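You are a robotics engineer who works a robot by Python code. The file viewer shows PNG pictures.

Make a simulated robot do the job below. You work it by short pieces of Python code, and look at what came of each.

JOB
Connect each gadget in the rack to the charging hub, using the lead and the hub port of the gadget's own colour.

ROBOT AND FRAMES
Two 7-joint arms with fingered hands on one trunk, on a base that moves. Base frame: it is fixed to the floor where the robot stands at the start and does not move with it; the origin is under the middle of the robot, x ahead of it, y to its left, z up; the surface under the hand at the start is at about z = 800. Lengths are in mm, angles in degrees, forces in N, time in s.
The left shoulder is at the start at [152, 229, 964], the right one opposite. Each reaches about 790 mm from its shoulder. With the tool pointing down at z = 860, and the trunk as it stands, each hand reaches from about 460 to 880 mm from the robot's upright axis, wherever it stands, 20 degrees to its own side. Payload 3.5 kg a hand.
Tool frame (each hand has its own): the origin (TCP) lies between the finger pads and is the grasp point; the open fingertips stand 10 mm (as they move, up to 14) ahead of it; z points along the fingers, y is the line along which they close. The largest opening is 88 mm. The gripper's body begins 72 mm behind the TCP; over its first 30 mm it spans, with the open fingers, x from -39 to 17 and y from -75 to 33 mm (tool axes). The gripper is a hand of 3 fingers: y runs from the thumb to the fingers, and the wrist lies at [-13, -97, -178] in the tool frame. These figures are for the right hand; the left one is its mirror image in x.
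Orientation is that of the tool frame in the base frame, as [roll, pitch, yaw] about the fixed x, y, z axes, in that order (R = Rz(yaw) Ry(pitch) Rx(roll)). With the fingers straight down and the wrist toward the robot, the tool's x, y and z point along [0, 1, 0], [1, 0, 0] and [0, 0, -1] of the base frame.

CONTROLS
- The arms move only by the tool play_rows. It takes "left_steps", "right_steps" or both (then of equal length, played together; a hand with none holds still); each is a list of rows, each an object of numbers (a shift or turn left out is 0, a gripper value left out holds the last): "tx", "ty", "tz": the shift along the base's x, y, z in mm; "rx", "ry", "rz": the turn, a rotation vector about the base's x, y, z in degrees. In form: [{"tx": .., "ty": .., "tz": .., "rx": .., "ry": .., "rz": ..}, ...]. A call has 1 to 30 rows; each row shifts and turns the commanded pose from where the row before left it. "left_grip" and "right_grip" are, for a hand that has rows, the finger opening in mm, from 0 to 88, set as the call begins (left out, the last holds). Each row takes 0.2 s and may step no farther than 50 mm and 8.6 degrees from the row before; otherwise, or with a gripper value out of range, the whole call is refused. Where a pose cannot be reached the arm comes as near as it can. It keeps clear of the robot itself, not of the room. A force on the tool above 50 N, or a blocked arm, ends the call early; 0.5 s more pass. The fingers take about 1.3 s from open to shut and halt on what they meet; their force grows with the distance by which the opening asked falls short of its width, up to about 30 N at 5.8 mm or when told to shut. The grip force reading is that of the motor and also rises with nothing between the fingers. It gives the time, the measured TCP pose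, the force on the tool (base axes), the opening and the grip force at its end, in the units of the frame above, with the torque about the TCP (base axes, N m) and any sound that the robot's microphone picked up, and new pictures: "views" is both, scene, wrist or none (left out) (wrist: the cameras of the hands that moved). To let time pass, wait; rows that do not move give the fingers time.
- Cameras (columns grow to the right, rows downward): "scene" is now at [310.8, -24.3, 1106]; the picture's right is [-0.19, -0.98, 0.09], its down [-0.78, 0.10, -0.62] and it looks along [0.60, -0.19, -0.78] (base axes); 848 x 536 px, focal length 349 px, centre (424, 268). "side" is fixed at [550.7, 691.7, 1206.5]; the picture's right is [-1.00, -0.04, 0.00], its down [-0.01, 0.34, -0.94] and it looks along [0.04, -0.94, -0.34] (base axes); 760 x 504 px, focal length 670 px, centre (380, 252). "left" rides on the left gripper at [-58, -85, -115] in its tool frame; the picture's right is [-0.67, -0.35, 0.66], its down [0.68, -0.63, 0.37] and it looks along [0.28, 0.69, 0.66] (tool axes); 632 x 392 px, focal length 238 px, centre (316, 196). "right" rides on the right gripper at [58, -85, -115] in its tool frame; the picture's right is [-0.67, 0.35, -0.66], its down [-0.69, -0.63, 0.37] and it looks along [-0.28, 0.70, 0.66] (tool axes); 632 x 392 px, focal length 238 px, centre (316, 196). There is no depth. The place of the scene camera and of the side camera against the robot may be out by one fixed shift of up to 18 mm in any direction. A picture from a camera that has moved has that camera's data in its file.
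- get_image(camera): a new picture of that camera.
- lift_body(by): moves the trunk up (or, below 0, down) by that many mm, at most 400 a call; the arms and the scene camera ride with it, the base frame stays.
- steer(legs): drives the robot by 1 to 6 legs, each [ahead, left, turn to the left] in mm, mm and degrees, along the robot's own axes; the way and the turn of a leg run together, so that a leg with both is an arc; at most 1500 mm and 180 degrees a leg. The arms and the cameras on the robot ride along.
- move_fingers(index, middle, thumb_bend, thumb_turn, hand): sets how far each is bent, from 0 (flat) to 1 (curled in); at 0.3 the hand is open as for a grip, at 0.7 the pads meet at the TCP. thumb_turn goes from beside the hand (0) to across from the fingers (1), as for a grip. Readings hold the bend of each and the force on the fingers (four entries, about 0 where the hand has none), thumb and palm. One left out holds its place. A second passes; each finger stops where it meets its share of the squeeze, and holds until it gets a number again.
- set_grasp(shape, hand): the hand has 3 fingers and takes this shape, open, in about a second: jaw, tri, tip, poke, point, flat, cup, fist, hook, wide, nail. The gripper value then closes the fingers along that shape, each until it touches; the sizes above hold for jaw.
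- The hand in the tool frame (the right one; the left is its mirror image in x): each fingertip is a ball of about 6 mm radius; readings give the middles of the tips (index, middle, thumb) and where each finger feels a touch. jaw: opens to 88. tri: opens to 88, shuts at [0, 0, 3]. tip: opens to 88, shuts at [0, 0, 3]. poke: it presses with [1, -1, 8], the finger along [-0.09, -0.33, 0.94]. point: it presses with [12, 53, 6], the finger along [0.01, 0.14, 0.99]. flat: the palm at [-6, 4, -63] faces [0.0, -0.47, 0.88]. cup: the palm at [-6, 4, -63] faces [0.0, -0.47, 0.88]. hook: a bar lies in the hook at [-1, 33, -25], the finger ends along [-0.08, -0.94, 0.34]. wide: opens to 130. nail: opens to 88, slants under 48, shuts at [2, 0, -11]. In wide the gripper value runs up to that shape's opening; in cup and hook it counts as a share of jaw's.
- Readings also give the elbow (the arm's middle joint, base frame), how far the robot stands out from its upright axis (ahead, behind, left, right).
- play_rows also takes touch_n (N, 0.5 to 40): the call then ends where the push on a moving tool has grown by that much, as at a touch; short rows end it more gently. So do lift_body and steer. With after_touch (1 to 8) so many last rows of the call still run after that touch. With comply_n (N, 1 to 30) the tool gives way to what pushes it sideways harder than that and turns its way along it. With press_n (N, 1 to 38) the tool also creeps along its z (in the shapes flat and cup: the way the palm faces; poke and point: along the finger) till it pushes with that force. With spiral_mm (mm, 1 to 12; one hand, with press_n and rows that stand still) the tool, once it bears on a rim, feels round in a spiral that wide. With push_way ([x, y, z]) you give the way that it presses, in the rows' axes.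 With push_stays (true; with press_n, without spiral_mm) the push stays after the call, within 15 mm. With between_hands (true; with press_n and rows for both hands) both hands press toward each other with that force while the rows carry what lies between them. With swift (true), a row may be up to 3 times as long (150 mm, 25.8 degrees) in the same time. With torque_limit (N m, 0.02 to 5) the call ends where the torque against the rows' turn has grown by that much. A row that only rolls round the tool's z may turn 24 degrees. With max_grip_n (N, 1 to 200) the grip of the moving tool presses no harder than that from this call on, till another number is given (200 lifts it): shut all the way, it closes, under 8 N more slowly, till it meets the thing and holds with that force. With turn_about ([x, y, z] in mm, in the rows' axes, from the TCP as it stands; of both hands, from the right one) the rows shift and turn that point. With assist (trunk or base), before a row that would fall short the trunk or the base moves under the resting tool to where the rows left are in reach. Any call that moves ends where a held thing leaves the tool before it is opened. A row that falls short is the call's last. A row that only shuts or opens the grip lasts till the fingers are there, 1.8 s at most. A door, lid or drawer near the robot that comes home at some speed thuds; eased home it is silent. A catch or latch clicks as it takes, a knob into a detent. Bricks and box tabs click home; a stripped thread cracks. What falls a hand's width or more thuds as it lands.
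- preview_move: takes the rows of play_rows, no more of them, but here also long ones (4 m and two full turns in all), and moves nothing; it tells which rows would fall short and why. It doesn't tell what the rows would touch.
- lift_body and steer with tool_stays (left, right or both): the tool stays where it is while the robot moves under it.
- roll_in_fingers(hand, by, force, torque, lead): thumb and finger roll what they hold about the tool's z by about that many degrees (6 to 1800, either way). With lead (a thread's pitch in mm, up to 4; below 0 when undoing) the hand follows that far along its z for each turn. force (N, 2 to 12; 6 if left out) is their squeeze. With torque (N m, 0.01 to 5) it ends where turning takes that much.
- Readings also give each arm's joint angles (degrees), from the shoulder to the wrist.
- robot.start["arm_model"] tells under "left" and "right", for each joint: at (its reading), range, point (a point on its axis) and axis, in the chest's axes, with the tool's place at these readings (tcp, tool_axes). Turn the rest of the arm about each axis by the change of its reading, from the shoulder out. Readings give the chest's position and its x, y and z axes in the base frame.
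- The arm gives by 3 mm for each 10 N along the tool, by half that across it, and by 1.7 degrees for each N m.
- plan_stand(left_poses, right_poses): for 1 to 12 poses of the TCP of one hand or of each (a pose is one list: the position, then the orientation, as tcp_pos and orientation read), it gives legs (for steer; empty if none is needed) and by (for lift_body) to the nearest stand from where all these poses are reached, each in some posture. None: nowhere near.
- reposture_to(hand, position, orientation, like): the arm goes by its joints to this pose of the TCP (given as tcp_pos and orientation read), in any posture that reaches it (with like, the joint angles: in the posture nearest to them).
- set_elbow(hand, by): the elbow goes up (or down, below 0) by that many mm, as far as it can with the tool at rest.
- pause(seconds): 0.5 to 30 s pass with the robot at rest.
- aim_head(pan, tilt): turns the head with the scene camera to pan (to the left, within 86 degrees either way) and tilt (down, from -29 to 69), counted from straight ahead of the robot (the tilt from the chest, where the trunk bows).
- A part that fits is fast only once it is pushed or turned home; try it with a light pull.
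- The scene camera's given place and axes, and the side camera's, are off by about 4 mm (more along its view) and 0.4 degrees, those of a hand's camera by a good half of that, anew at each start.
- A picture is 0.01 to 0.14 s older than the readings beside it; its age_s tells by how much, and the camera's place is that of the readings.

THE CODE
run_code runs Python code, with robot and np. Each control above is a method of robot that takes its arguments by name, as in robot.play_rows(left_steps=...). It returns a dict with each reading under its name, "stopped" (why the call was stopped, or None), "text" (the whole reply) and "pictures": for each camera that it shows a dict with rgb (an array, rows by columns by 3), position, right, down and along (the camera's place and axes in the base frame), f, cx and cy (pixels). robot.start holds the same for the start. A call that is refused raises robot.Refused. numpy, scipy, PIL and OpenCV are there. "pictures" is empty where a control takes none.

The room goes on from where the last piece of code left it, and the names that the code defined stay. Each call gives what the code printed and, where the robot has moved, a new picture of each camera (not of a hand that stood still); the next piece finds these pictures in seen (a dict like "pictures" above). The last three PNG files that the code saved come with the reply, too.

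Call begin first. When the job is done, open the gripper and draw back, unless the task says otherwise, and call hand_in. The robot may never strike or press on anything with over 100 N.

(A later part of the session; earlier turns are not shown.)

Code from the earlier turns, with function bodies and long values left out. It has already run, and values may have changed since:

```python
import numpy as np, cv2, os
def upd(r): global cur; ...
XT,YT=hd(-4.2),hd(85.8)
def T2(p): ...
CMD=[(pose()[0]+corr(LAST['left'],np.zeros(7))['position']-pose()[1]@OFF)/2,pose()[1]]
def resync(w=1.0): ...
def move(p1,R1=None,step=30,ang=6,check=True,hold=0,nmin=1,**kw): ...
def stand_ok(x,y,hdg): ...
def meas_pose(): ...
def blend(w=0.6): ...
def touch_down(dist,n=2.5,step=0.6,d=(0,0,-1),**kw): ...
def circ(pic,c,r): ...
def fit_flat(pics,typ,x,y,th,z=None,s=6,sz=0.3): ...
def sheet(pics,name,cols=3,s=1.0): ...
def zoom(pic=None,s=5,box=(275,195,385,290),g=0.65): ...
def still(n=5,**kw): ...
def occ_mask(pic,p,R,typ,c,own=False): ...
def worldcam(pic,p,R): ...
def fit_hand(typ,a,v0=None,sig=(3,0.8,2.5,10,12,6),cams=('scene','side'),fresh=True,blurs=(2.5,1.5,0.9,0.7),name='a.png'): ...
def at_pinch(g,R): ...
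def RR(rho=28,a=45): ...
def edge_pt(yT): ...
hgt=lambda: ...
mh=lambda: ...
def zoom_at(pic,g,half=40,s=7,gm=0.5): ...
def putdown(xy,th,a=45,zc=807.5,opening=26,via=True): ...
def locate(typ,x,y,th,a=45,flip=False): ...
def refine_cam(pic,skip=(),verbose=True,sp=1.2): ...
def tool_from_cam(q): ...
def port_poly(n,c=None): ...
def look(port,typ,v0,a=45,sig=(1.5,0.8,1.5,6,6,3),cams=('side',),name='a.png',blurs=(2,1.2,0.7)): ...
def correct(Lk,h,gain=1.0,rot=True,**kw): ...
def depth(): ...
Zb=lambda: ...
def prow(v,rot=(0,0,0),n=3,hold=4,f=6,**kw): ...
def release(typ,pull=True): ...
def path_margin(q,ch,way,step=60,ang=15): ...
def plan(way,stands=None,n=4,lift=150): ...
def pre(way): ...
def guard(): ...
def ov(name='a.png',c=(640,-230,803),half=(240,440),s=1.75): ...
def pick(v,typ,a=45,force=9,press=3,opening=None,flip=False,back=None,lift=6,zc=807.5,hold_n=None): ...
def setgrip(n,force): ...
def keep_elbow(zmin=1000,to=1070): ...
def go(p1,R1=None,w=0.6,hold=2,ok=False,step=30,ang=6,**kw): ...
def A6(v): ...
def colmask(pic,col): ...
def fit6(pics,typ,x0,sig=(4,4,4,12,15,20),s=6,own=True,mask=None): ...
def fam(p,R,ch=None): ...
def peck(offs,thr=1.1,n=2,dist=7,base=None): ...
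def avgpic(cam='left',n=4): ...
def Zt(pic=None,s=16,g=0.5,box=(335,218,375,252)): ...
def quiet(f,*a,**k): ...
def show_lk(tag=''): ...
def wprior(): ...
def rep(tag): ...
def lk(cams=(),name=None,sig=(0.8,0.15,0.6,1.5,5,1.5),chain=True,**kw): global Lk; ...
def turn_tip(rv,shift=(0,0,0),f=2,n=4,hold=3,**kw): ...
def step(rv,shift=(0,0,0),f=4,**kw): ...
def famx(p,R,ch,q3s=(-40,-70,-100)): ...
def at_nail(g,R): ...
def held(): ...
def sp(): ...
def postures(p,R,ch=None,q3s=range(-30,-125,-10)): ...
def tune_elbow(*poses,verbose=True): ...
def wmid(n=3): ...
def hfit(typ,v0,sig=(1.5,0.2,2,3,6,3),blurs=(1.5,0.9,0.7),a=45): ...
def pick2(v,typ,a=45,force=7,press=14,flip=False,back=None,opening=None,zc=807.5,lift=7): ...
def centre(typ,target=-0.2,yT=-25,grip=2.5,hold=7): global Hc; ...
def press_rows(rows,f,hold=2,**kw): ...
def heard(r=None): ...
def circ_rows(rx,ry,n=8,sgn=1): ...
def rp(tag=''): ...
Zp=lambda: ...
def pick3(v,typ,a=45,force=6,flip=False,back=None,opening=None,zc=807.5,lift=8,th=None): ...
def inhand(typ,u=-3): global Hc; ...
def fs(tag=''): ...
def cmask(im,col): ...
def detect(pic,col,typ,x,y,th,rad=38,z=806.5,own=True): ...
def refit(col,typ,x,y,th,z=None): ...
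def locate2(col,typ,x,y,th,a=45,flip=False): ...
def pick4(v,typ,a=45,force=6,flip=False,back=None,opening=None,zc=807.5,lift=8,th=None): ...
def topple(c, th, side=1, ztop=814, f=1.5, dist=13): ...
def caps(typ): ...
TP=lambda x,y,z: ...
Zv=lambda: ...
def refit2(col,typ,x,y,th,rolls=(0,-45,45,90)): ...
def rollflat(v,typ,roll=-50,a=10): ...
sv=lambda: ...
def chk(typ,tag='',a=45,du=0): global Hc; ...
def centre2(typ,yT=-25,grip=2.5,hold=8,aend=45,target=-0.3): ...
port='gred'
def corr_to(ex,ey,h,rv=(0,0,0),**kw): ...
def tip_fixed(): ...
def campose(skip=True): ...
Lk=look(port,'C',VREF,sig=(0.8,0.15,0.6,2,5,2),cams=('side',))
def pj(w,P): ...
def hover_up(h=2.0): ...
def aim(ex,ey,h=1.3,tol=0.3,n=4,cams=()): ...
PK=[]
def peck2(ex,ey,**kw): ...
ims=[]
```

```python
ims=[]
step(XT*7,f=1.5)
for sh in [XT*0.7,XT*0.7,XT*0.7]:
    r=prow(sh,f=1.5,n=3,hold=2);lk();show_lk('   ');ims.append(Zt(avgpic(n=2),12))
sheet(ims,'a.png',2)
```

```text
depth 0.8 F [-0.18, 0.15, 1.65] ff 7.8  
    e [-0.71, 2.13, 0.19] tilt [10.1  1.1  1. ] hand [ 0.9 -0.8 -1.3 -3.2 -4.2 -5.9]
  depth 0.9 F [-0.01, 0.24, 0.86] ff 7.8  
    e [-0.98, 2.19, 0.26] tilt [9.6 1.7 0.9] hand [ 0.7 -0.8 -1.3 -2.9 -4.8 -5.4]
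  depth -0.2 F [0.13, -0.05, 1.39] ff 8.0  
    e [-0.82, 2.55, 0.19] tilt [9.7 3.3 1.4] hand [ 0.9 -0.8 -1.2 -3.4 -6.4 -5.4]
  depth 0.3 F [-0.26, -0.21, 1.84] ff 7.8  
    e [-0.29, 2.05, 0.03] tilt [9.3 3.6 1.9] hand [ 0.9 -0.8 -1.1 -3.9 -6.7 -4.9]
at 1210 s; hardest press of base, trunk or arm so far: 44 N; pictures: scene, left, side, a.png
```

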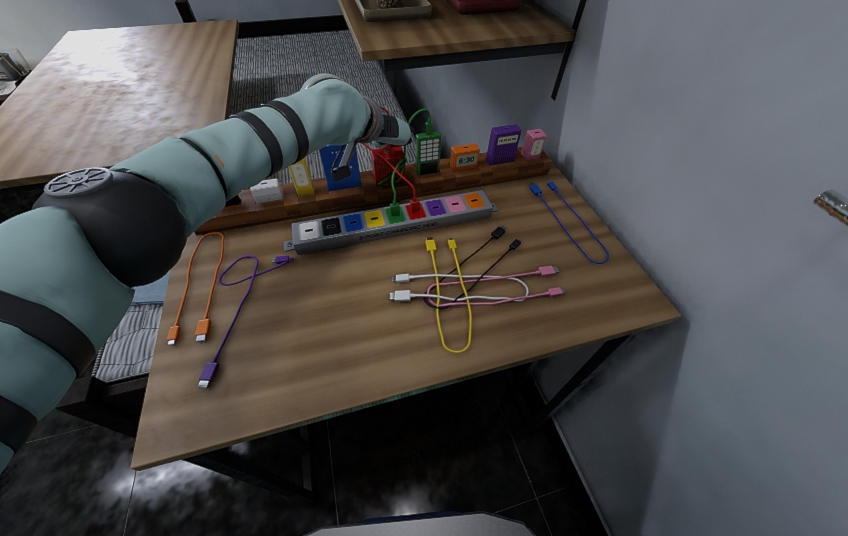

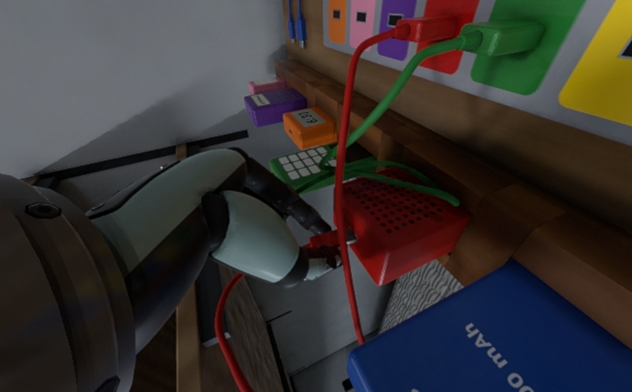

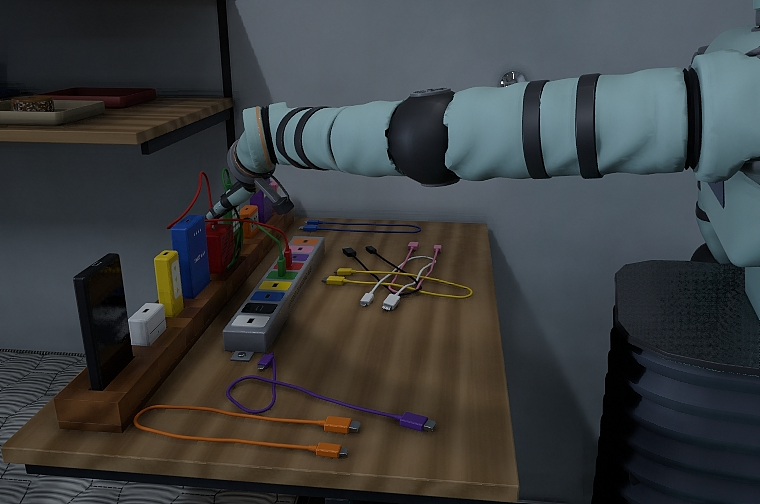

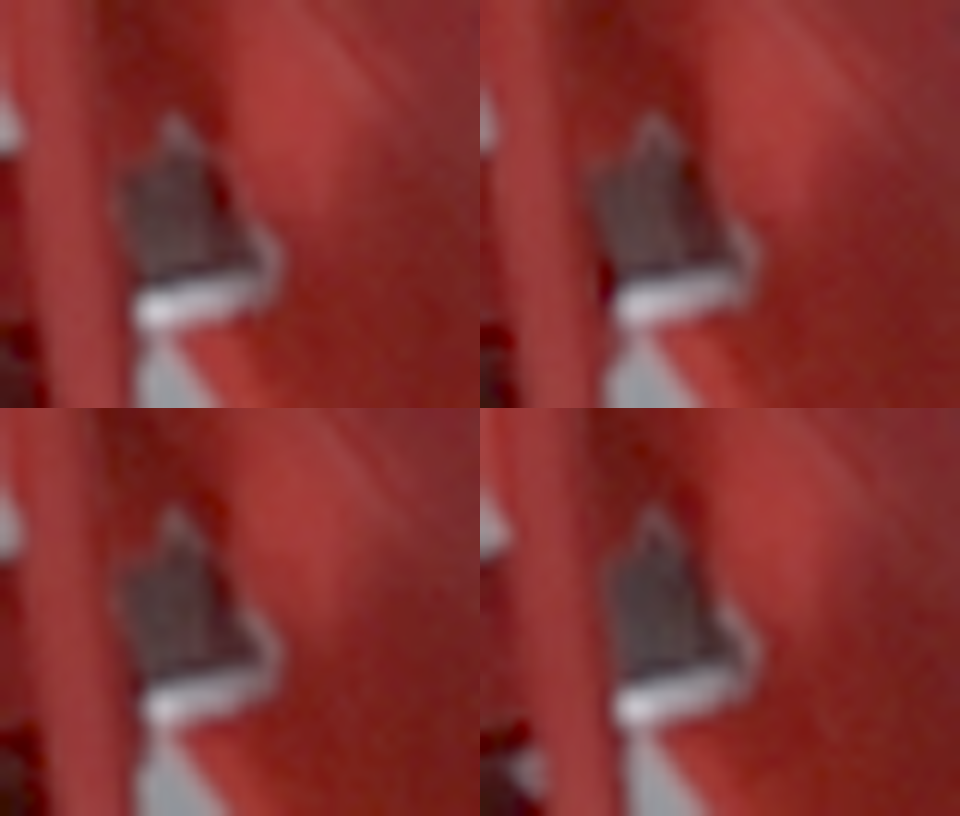

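```python
ims=[]
for sh in [XT*0.7,XT*0.7,XT*0.7,XT*0.5]:
    r=prow(sh,f=1.5,n=3,hold=2);lk();show_lk('   ');ims.append(Zt(avgpic(n=2),12))
    if Lk['e'][2]<-0.5: break
sheet(ims,'a.png',2)
```

```text
depth 0.3 F [-0.72, -0.25, 1.24] ff 7.8  
    e [-0.12, 1.99, 0.0] tilt [8.8 4.6 1.5] hand [ 1.  -0.8 -1.1 -3.6 -7.6 -4.4]
  depth 1.0 F [0.21, 0.27, 0.95] ff 7.9  
    e [2.6, 1.88, -0.93] tilt [8.6 0.  1.1] hand [ 0.8 -0.8 -1.2 -3.4 -3.  -4.6]
at 1212 s; hardest press of base, trunk or arm so far: 44 N; pictures: scene, side, a.png
```

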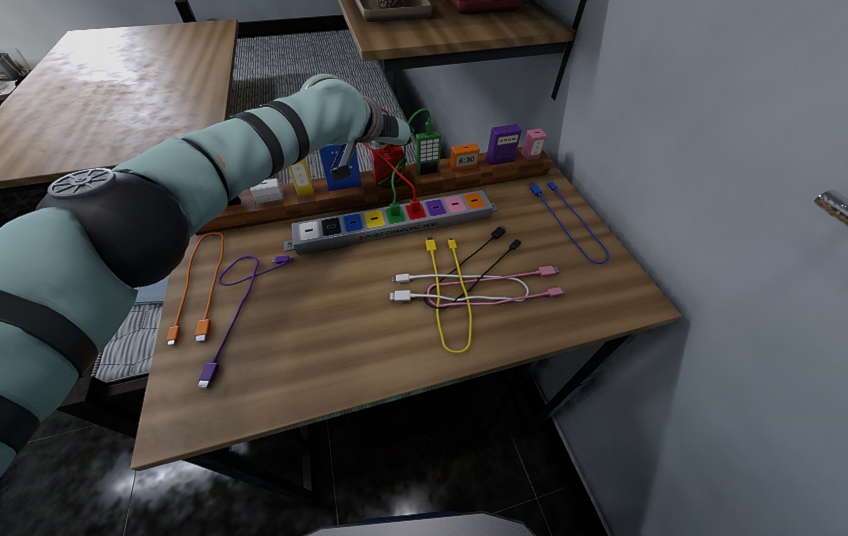

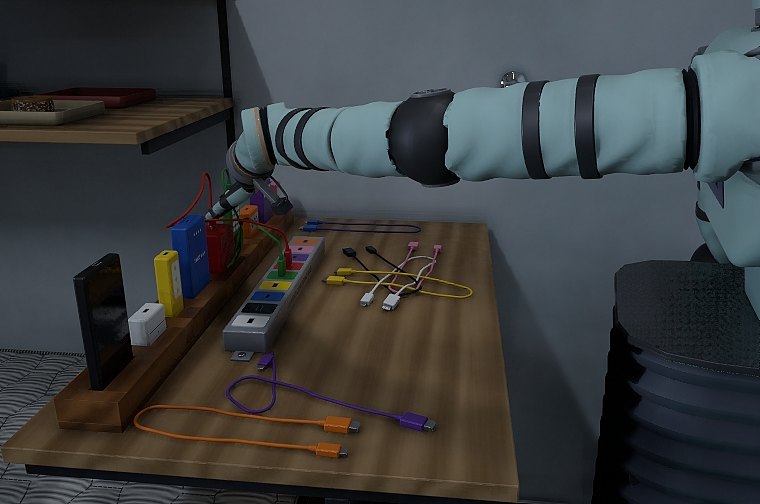

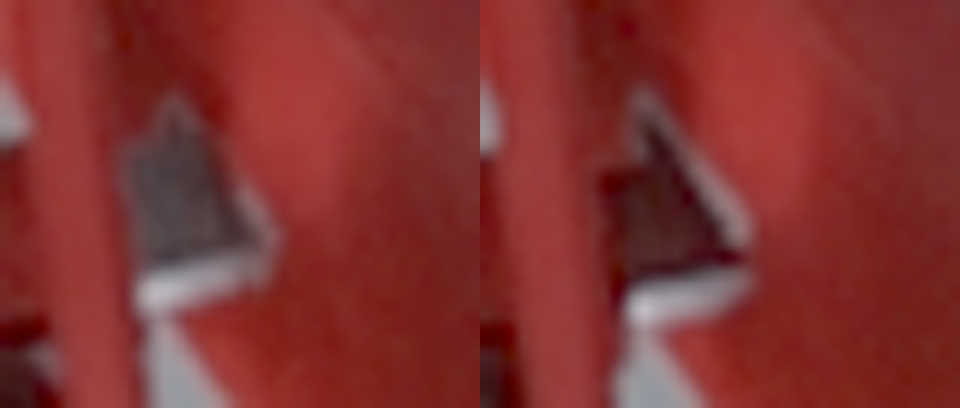

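```python
ims=[]
lk(cams=('side',));show_lk('side');sd_=avgpic('side',6);ims.append(zoom(sd_,12,(195,205,235,239),0.6))
for sh in [-YT*0.9,-YT*0.9,-YT*0.9,-YT*0.7]:
    r=prow(sh,f=2,n=3,hold=2);lk();show_lk('   ');ims.append(Zt(avgpic(n=2),12))
sd_=avgpic('side',6);ims.append(zoom(sd_,12,(195,205,235,239),0.6))
sheet(ims,'a.png',3)
```

```text
side e [2.52, 2.03, -0.88] tilt [8.9 0.1 1.1] hand [ 0.8 -0.9 -1.1 -3.3 -3.1 -4.9]
  depth 2.0 F [-0.1, 0.0, 1.59] ff 7.8  
    e [3.27, 1.08, -1.21] tilt [ 8.  -3.2  1.2] hand [ 0.7 -0.8 -1.3 -3.5  0.2 -4.3]
  depth 2.5 F [0.18, -0.23, 1.86] ff 8.0  
    e [4.04, -0.07, -1.71] tilt [ 8.  -3.7  1.3] hand [ 0.6 -0.8 -1.4 -3.7  0.7 -4.3]
  depth 2.8 F [0.13, 0.12, 2.06] ff 7.8  
    e [3.87, -0.18, -1.66] tilt [ 9.  -4.6  1.5] hand [ 0.6 -0.9 -1.4 -3.9  1.5 -5.3]
  depth 2.9 F [0.13, 0.21, 1.74] ff 7.9  
    e [4.51, -1.18, -2.1] tilt [ 8.7 -4.7  1.3] hand [ 0.7 -0.9 -1.5 -3.7  1.7 -5.1]
at 1217 s; hardest press of base, trunk or arm so far: 44 N; pictures: scene, left, side, a.png
```

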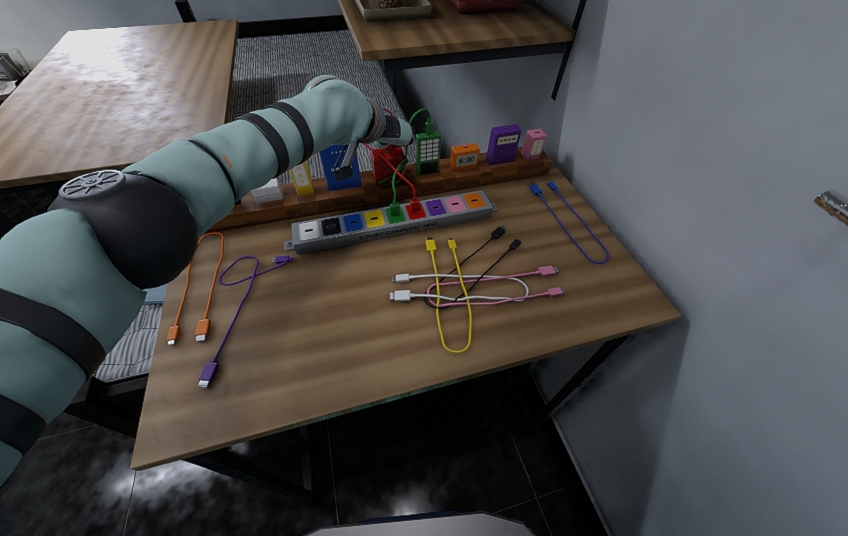

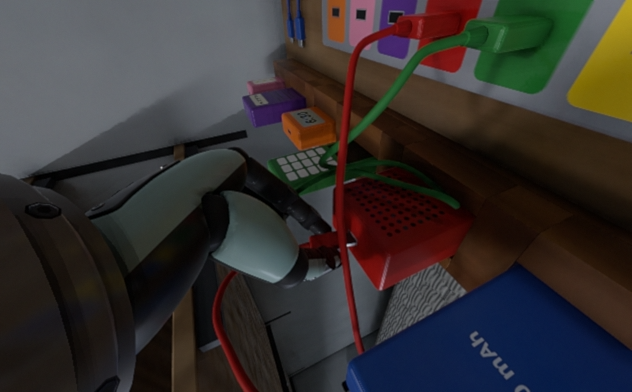

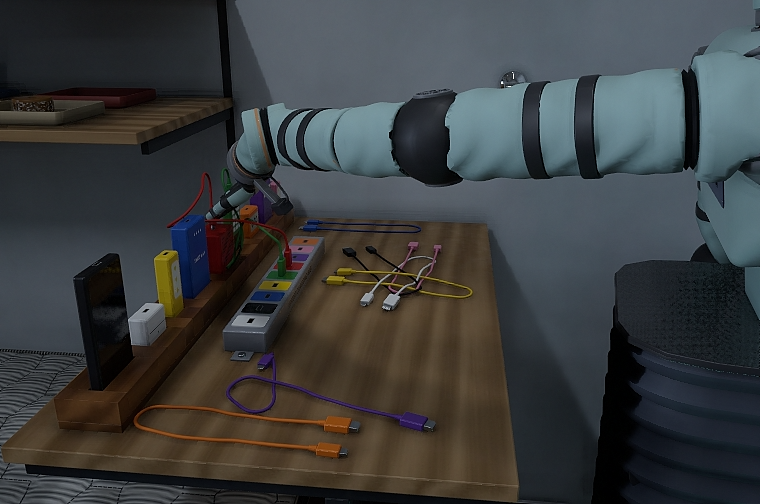

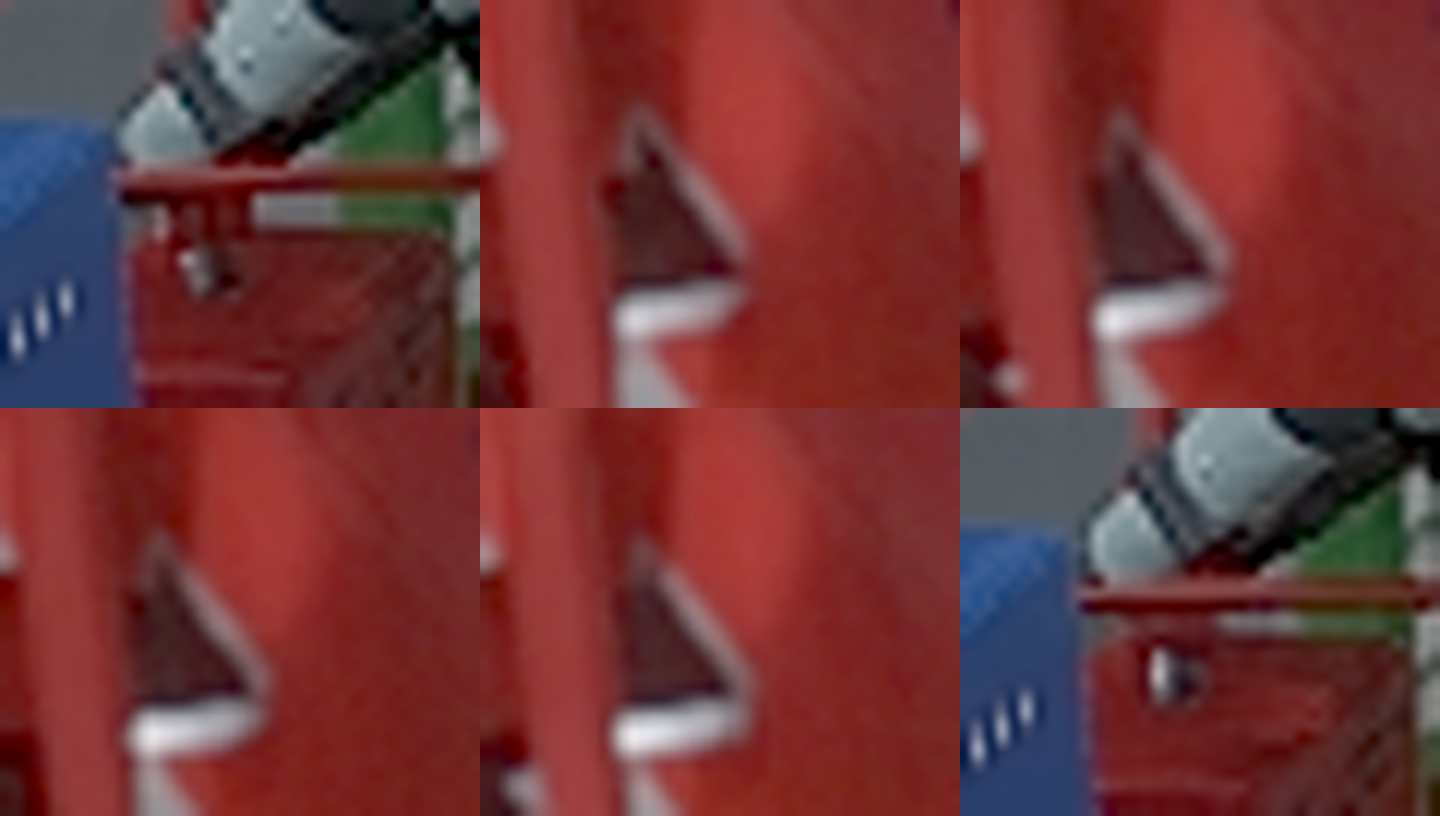

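```python
ims=[]
step(-XT*3+YT*2,shift=-YT*0.5+XT*0.3,f=2)
step(-XT*3+YT*2,shift=-YT*0.5,f=2)
step(-XT*2+YT*1,shift=-YT*0.3,f=2.5)
sd_=avgpic('side',6);ims.append(zoom(sd_,6,(180,195,260,275),0.6))
sheet(ims,'a.png',2)
```

```text
depth 3.1 F [0.05, 0.32, 2.29] ff 7.7  
    e [4.65, -1.67, -2.31] tilt [ 6.2 -3.2  1.1] hand [ 0.5 -0.9 -1.6 -3.5  2.3 -5.3]
  depth 2.6 F [0.51, 0.64, 2.46] ff 7.9  
    e [4.61, -1.93, -2.53] tilt [ 4.  -1.2  0.4] hand [ 0.3 -0.9 -1.7 -2.8  2.7 -5.9]
  depth 2.7 F [-0.06, -0.07, 3.0] ff 8.0  
    e [4.63, -2.25, -2.21] tilt [ 1.9 -1.1  0.1] hand [ 0.4 -0.9 -1.5 -2.7  3.4 -5.6]
at 1221 s; hardest press of base, trunk or arm so far: 44 N; pictures: scene, left, side, a.png
```

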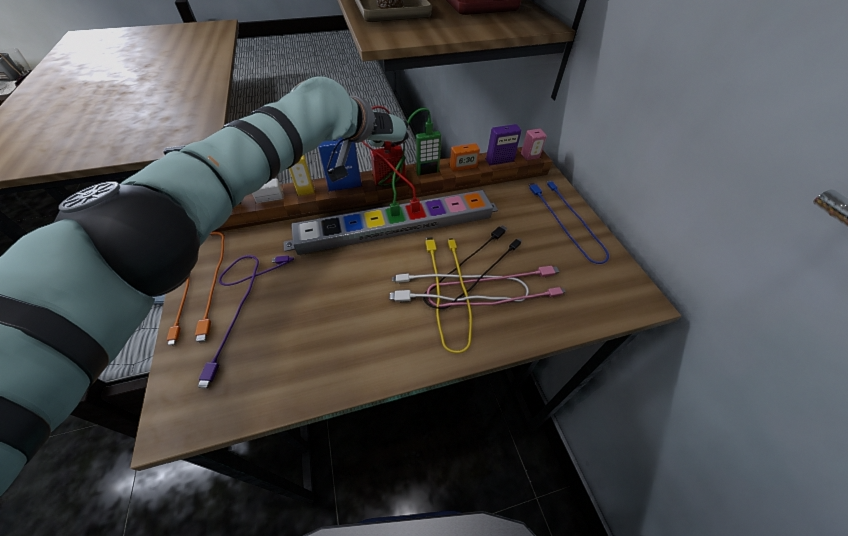

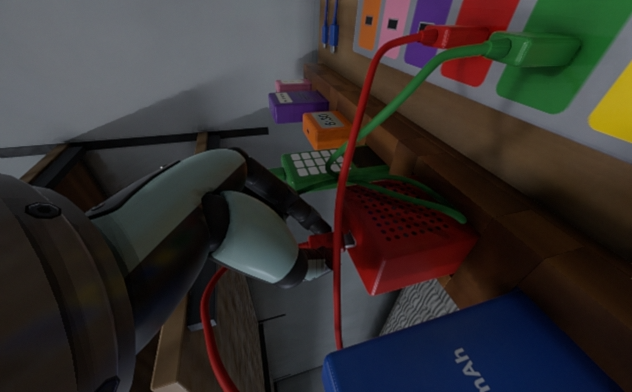

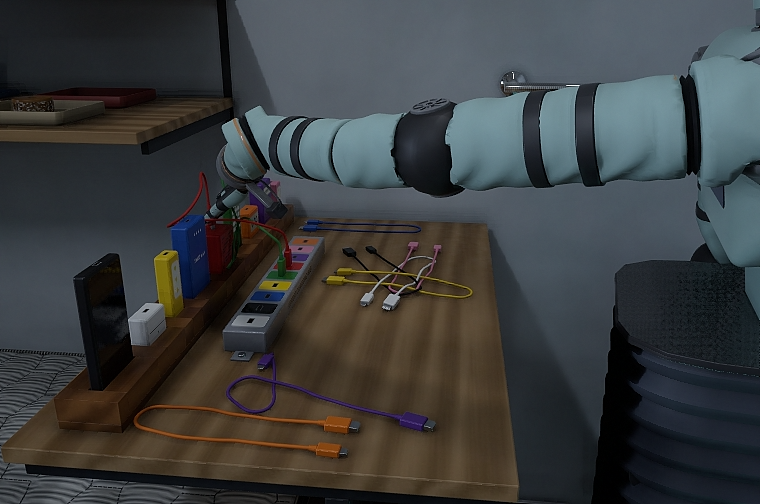

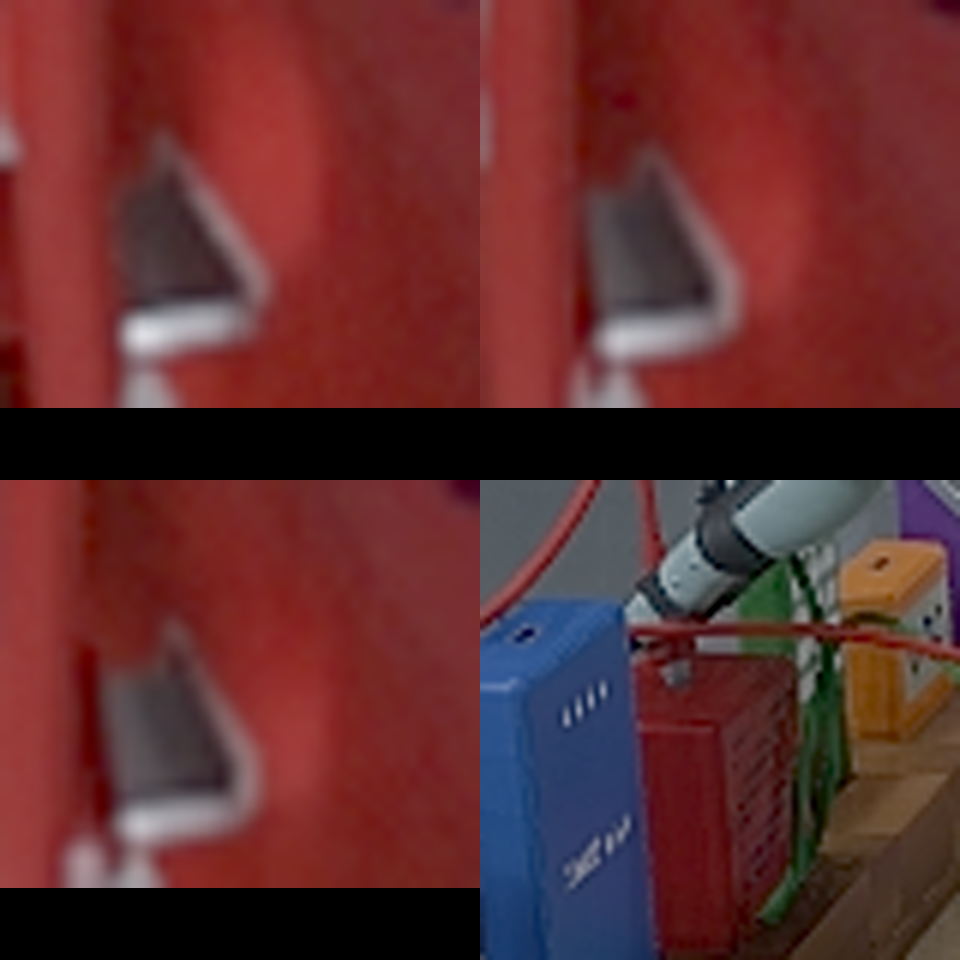

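```python
ims=[]
step(YT*2.5,shift=XT*0.3,f=3)
step(YT*1.5,shift=XT*0.3,f=4,max_grip_n=14,left_grip=0)
step(-XT*2,f=5)
step(XT*3,f=6)
sheet(ims,'a.png',2)
```

```text
depth 3.0 F [0.06, 0.34, 2.9] ff 8.0  
    e [5.4, -2.19, -2.95] tilt [1.5 1.7 1. ] hand [ 0.5 -0.9 -1.7 -3.2  3.3 -5.4]
  depth 4.8 F None ff 14.4  
    e [5.47, -3.11, -3.86] tilt [-0.  -0.7  2.3] hand [-0.1 -0.9 -1.7 -4.4  6.8 -3.9]
  depth 3.3 F [0.38, -0.58, 4.54] ff 14.6  
    e [6.23, -3.26, 1.01] tilt [-1.9  0.3  1.3] hand [-0.6 -0.9 -1.7 -3.6  6.  -4.1]
  depth 5.6 F None ff 13.3  
    e [6.71, -3.9, 0.54] tilt [ 0.5 -4.1  1.7] hand [-0.9 -0.9 -1.9 -4.   9.8 -4. ]
at 1225 s; hardest press of base, trunk or arm so far: 44 N; pictures: scene, left, side, a.png
```

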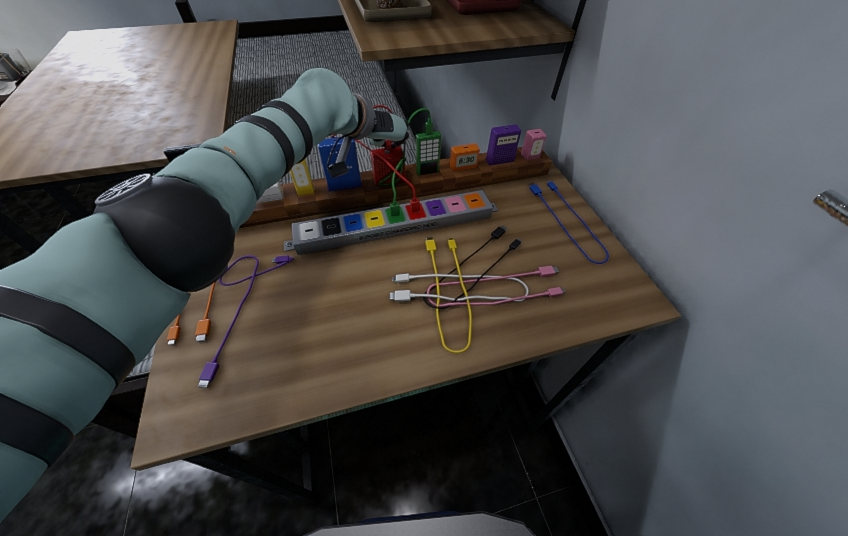

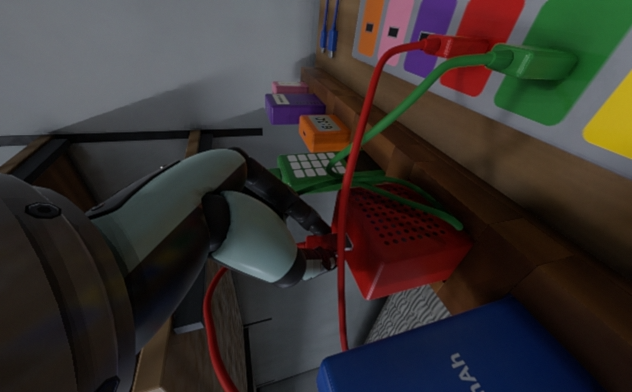

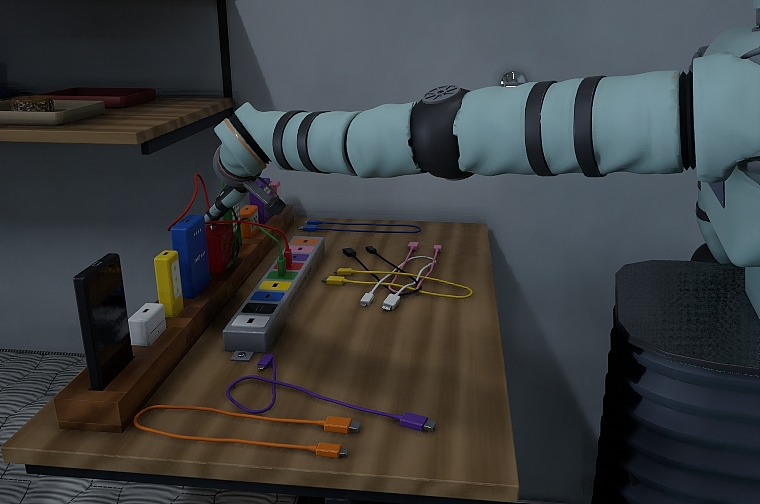

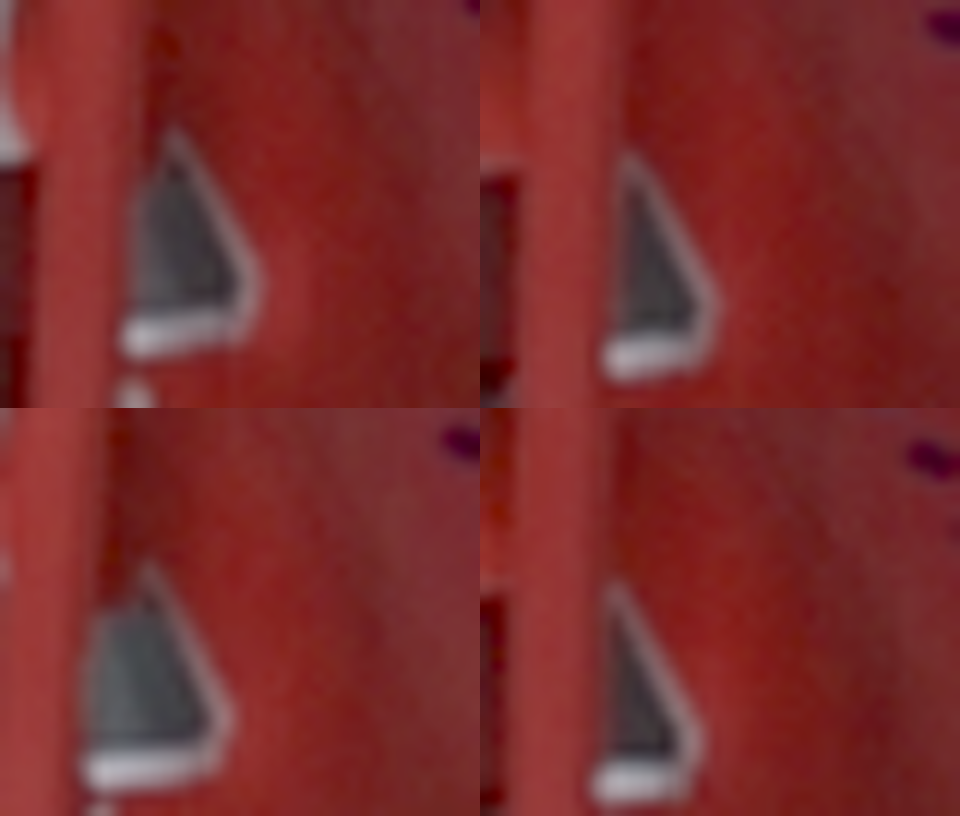

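```python
print(cur['text'])
sd_=avgpic('side',6);w=avgpic(n=4);sc=avgpic('scene',6)
sheet([zoom(sd_,6,(170,185,270,295),0.6),zoom(w,3,(280,140,500,340),0.6),zoom(sc,7,(350,110,445,205),0.6),zoom(w,10,(300,215,365,275),0.5)],'a.png',2)
```

```text
time_s: 1224.7
left_tcp_pos: [829.7, -265.9, 909.4]
left_orientation: [175.6, -39.3, -3.7]
left_ft_force: [1.5, -0.8, 6.1]
left_still pressing with: 6
left_wrist_torque: [0.03, -0.01, -0.01]
left_width: 5.6
left_grasp_force: 14.2
left_shape: tip
left_bend: [0.67, 1.0, 0.66, 1.0]
left_finger forces: [13.3, 0.0, 0.2, 0.1, 15.0, 0.0]
left_fingertips: [[-0.8, 8.4, 4.6], [7.3, -2.4, -49.7], [5.9, -10.3, 2.0]]
left_touch: [[0.4, 4.9, 2.6], -, [3.8, -6.5, 2.0]]
left_joint angles: [91.8, 10.4, -55.9, 15.9, 109.4, -41.4, -76.4]
left_elbow: [498.4, 3.7, 1082.7]
left hand out of reach, approached as far as the arm can: row 3 (row 3: the arm is stretched; short by 0.0 mm and 0.0 degrees)
right_tcp_pos: [30.5, -347.5, 339.1]
right_orientation: [-135.8, 2.9, 49.1]
right_ft_force: [0.1, 1.0, 0.6]
right_wrist_torque: [0.02, -0.01, 0.01]
right_width: 20.0
right_grasp_force: 0.1
right_shape: tip
right_bend: [0.6, 0.93, 0.61, 1.0]
right_finger forces: [0.1, 0.1, 0.0, 0.0, 0.0, 0.1]
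right_fingertips: [[0.4, 15.7, 3.6], [-7.8, -2.6, -39.0], [0.1, -17.0, 2.7]]
right_joint angles: [-2.8, 8.3, -2.2, 27.4, 28.8, -27.3, 14.4]
right_elbow: [34.7, -338.8, 820.1]
left joints allow a turn about the tool's z of: [0.0, 0.0]
trunk travel left (down, up): [-199.0, 256.0]
robot x, y, heading: [88.6, -56.2, -15.6]
stands out: [785.0, 258.0, 306.0, 371.0]
chest position: [111.3, -66.1, 1119.4]
chest axes: [[0.9491, -0.2625, -0.1742], [0.2667, 0.9638, 0.0008], [0.1677, -0.0472, 0.9847]]
head pan, tilt: [-4.9, 42.0]
hardest press of base, trunk or arm so far: 44 N
stops so far: 1
at 1225 s; hardest press of base, trunk or arm so far: 44 N; pictures: a.png
```

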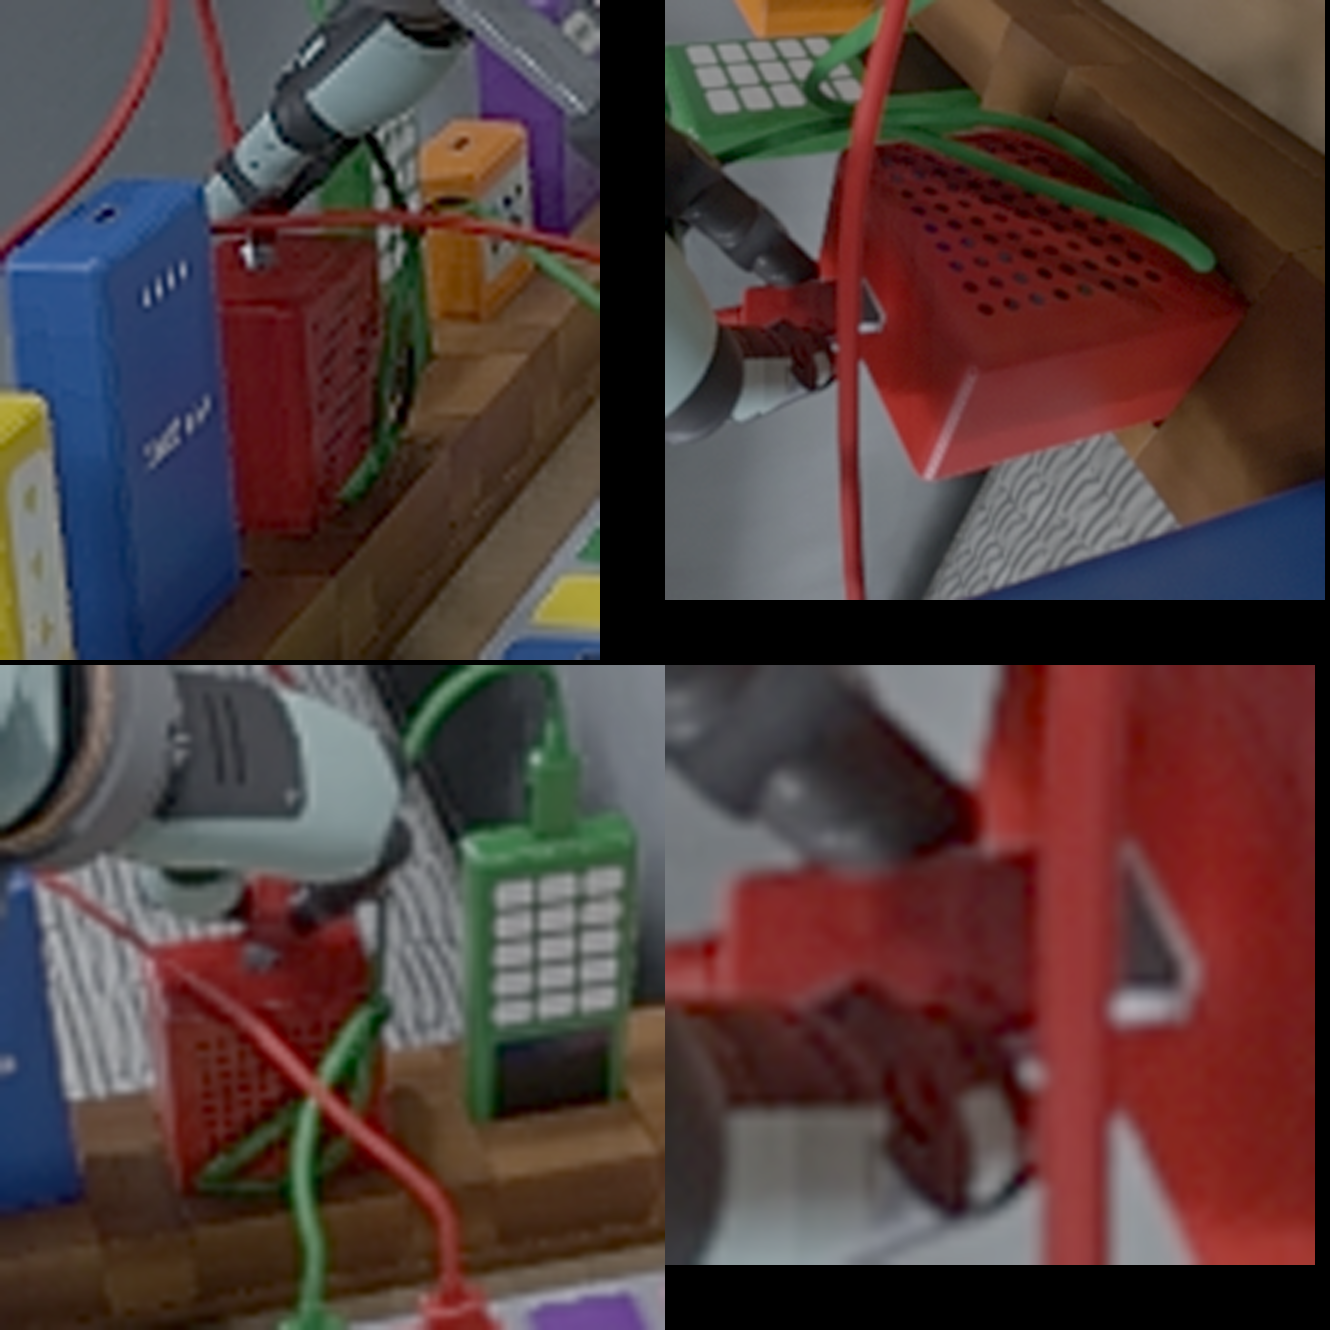

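```python
print(stand_ok(115,-63,-15.6),stand_ok(130,-63,-15.6))
```

```text
True True
at 1225 s; hardest press of base, trunk or arm so far: 44 N; pictures: none, as the robot has not moved
```

```python
r=prow([0,0,0],f=3,n=1,hold=4);p_before=meas_pose()[0].copy();print(p_before,cur['left_mean force'])
r=upd(robot.steer(legs=[[35,0,0]],tool_stays='left'));print(r['stopped'],r['robot x, y, heading'],r['left_tcp_pos'],r['left_orientation'],r['left_ft_force'],r['left_joint angles'],r.get('left_still pressing with'));resync()
lk();show_lk()
sd_=avgpic('side',6);w=avgpic(n=4)
sheet([zoom(sd_,6,(170,185,270,295),0.6),zoom(w,10,(300,215,365,275),0.5)],'a.png',2)
```

```text
depth 5.4 F [1.1, -0.99, 4.36] ff 13.9  
[ 830.8 -265.4  910.6] [1.1, -0.99, 4.36]
None [122.2, -68.3, -15.3] [828.8, -263.4, 911.1] [176.0, -39.0, -3.6] [0.2, -1.9, 4.0] [87.7, 26.3, -69.5, 51.1, 91.8, -36.2, -42.7] 3
 e [4.22, -1.78, -3.22] tilt [ 0.7 -5.9  2.1] hand [-1.  -0.9 -2.  -4.2 11.9 -4.1]
at 1228 s; hardest press of base, trunk or arm so far: 44 N; pictures: scene, right, side, a.png
```

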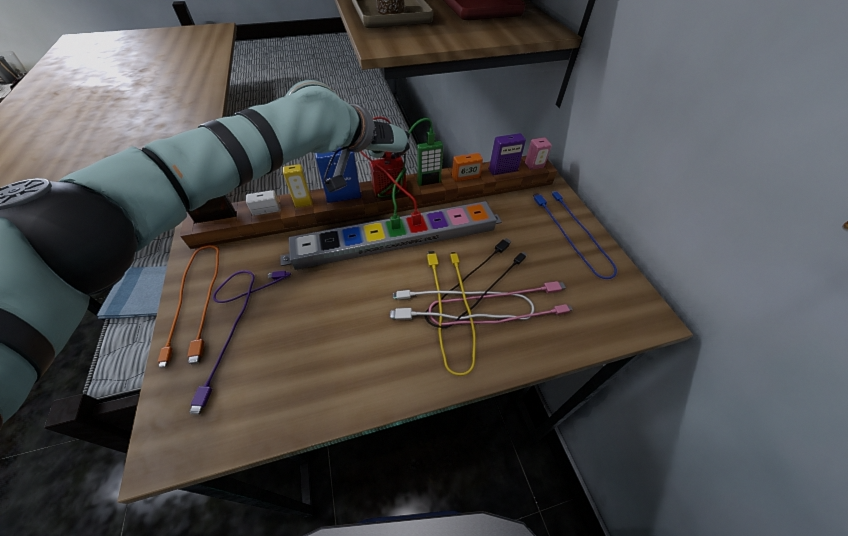

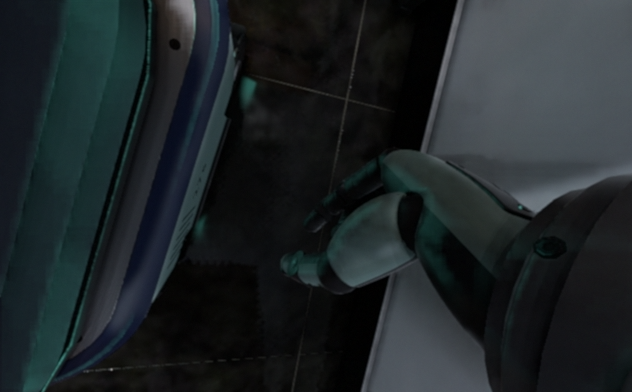

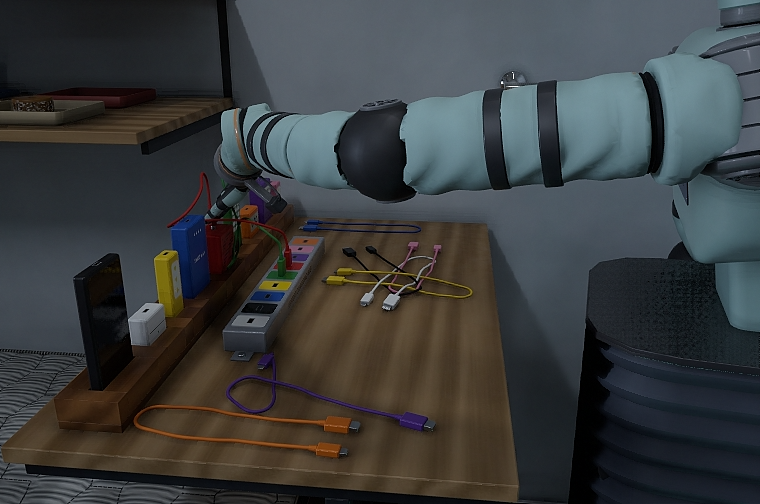

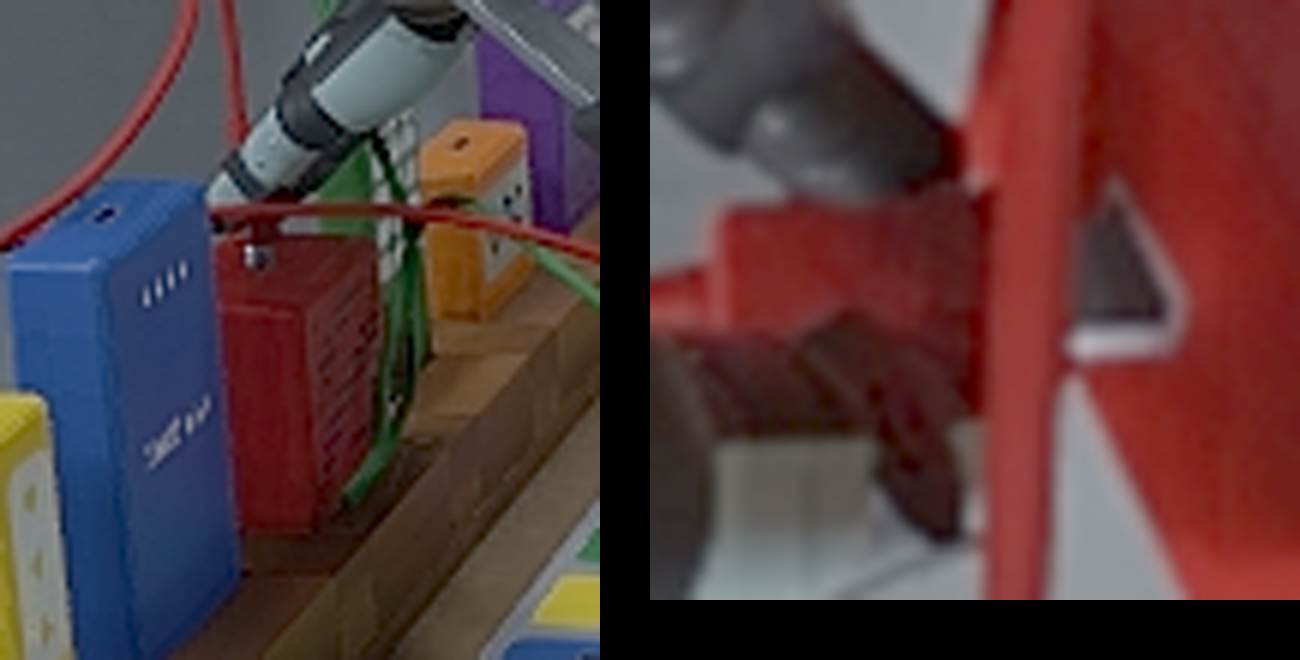

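```python
ims=[]
def fT(): return T2(np.array(cur.get('left_mean force') or cur['left_ft_force']))
for i in range(5):
    F=fT();dy=float(np.clip(F[1]*0.7,-1.2,1.2))
    r=prow(XT*1.2+YT*dy,f=3.5,n=3,hold=3);lk();show_lk('   ');ims.append(Zt(avgpic(n=2),10,box=(325,222,370,258)))
    if fT()[0]<-0.6: break
sheet(ims,'a.png',3)
```

```text
depth 5.3 F [0.51, -0.04, 2.63] ff 14.6  
    e [5.83, -3.29, -4.25] tilt [ 0.5 -5.1  1.8] hand [-0.2 -1.  -2.3 -3.9 11.1 -3.7]
  depth 4.8 F [-0.24, -0.74, 2.91] ff 15.2  
    e [6.83, -3.82, -4.98] tilt [-1.  -5.3  1.3] hand [ 0.4 -0.9 -2.3 -3.3 11.3 -2.3]
  depth 7.1 F [0.12, -0.35, 3.34] ff 15.1  
    e [7.72, -4.01, -5.62] tilt [-2.2 -5.9  1.8] hand [ 0.8 -0.9 -2.  -3.8 12.1 -1. ]
  depth 7.0 F [-0.61, -0.05, 2.83] ff 15.1  
    e [9.15, -4.58, -6.79] tilt [-4.1 -7.8  3. ] hand [ 1.1 -0.8 -1.8 -4.7 14.3  0.6]
at 1233 s; hardest press of base, trunk or arm so far: 44 N; pictures: scene, left, side, a.png
```

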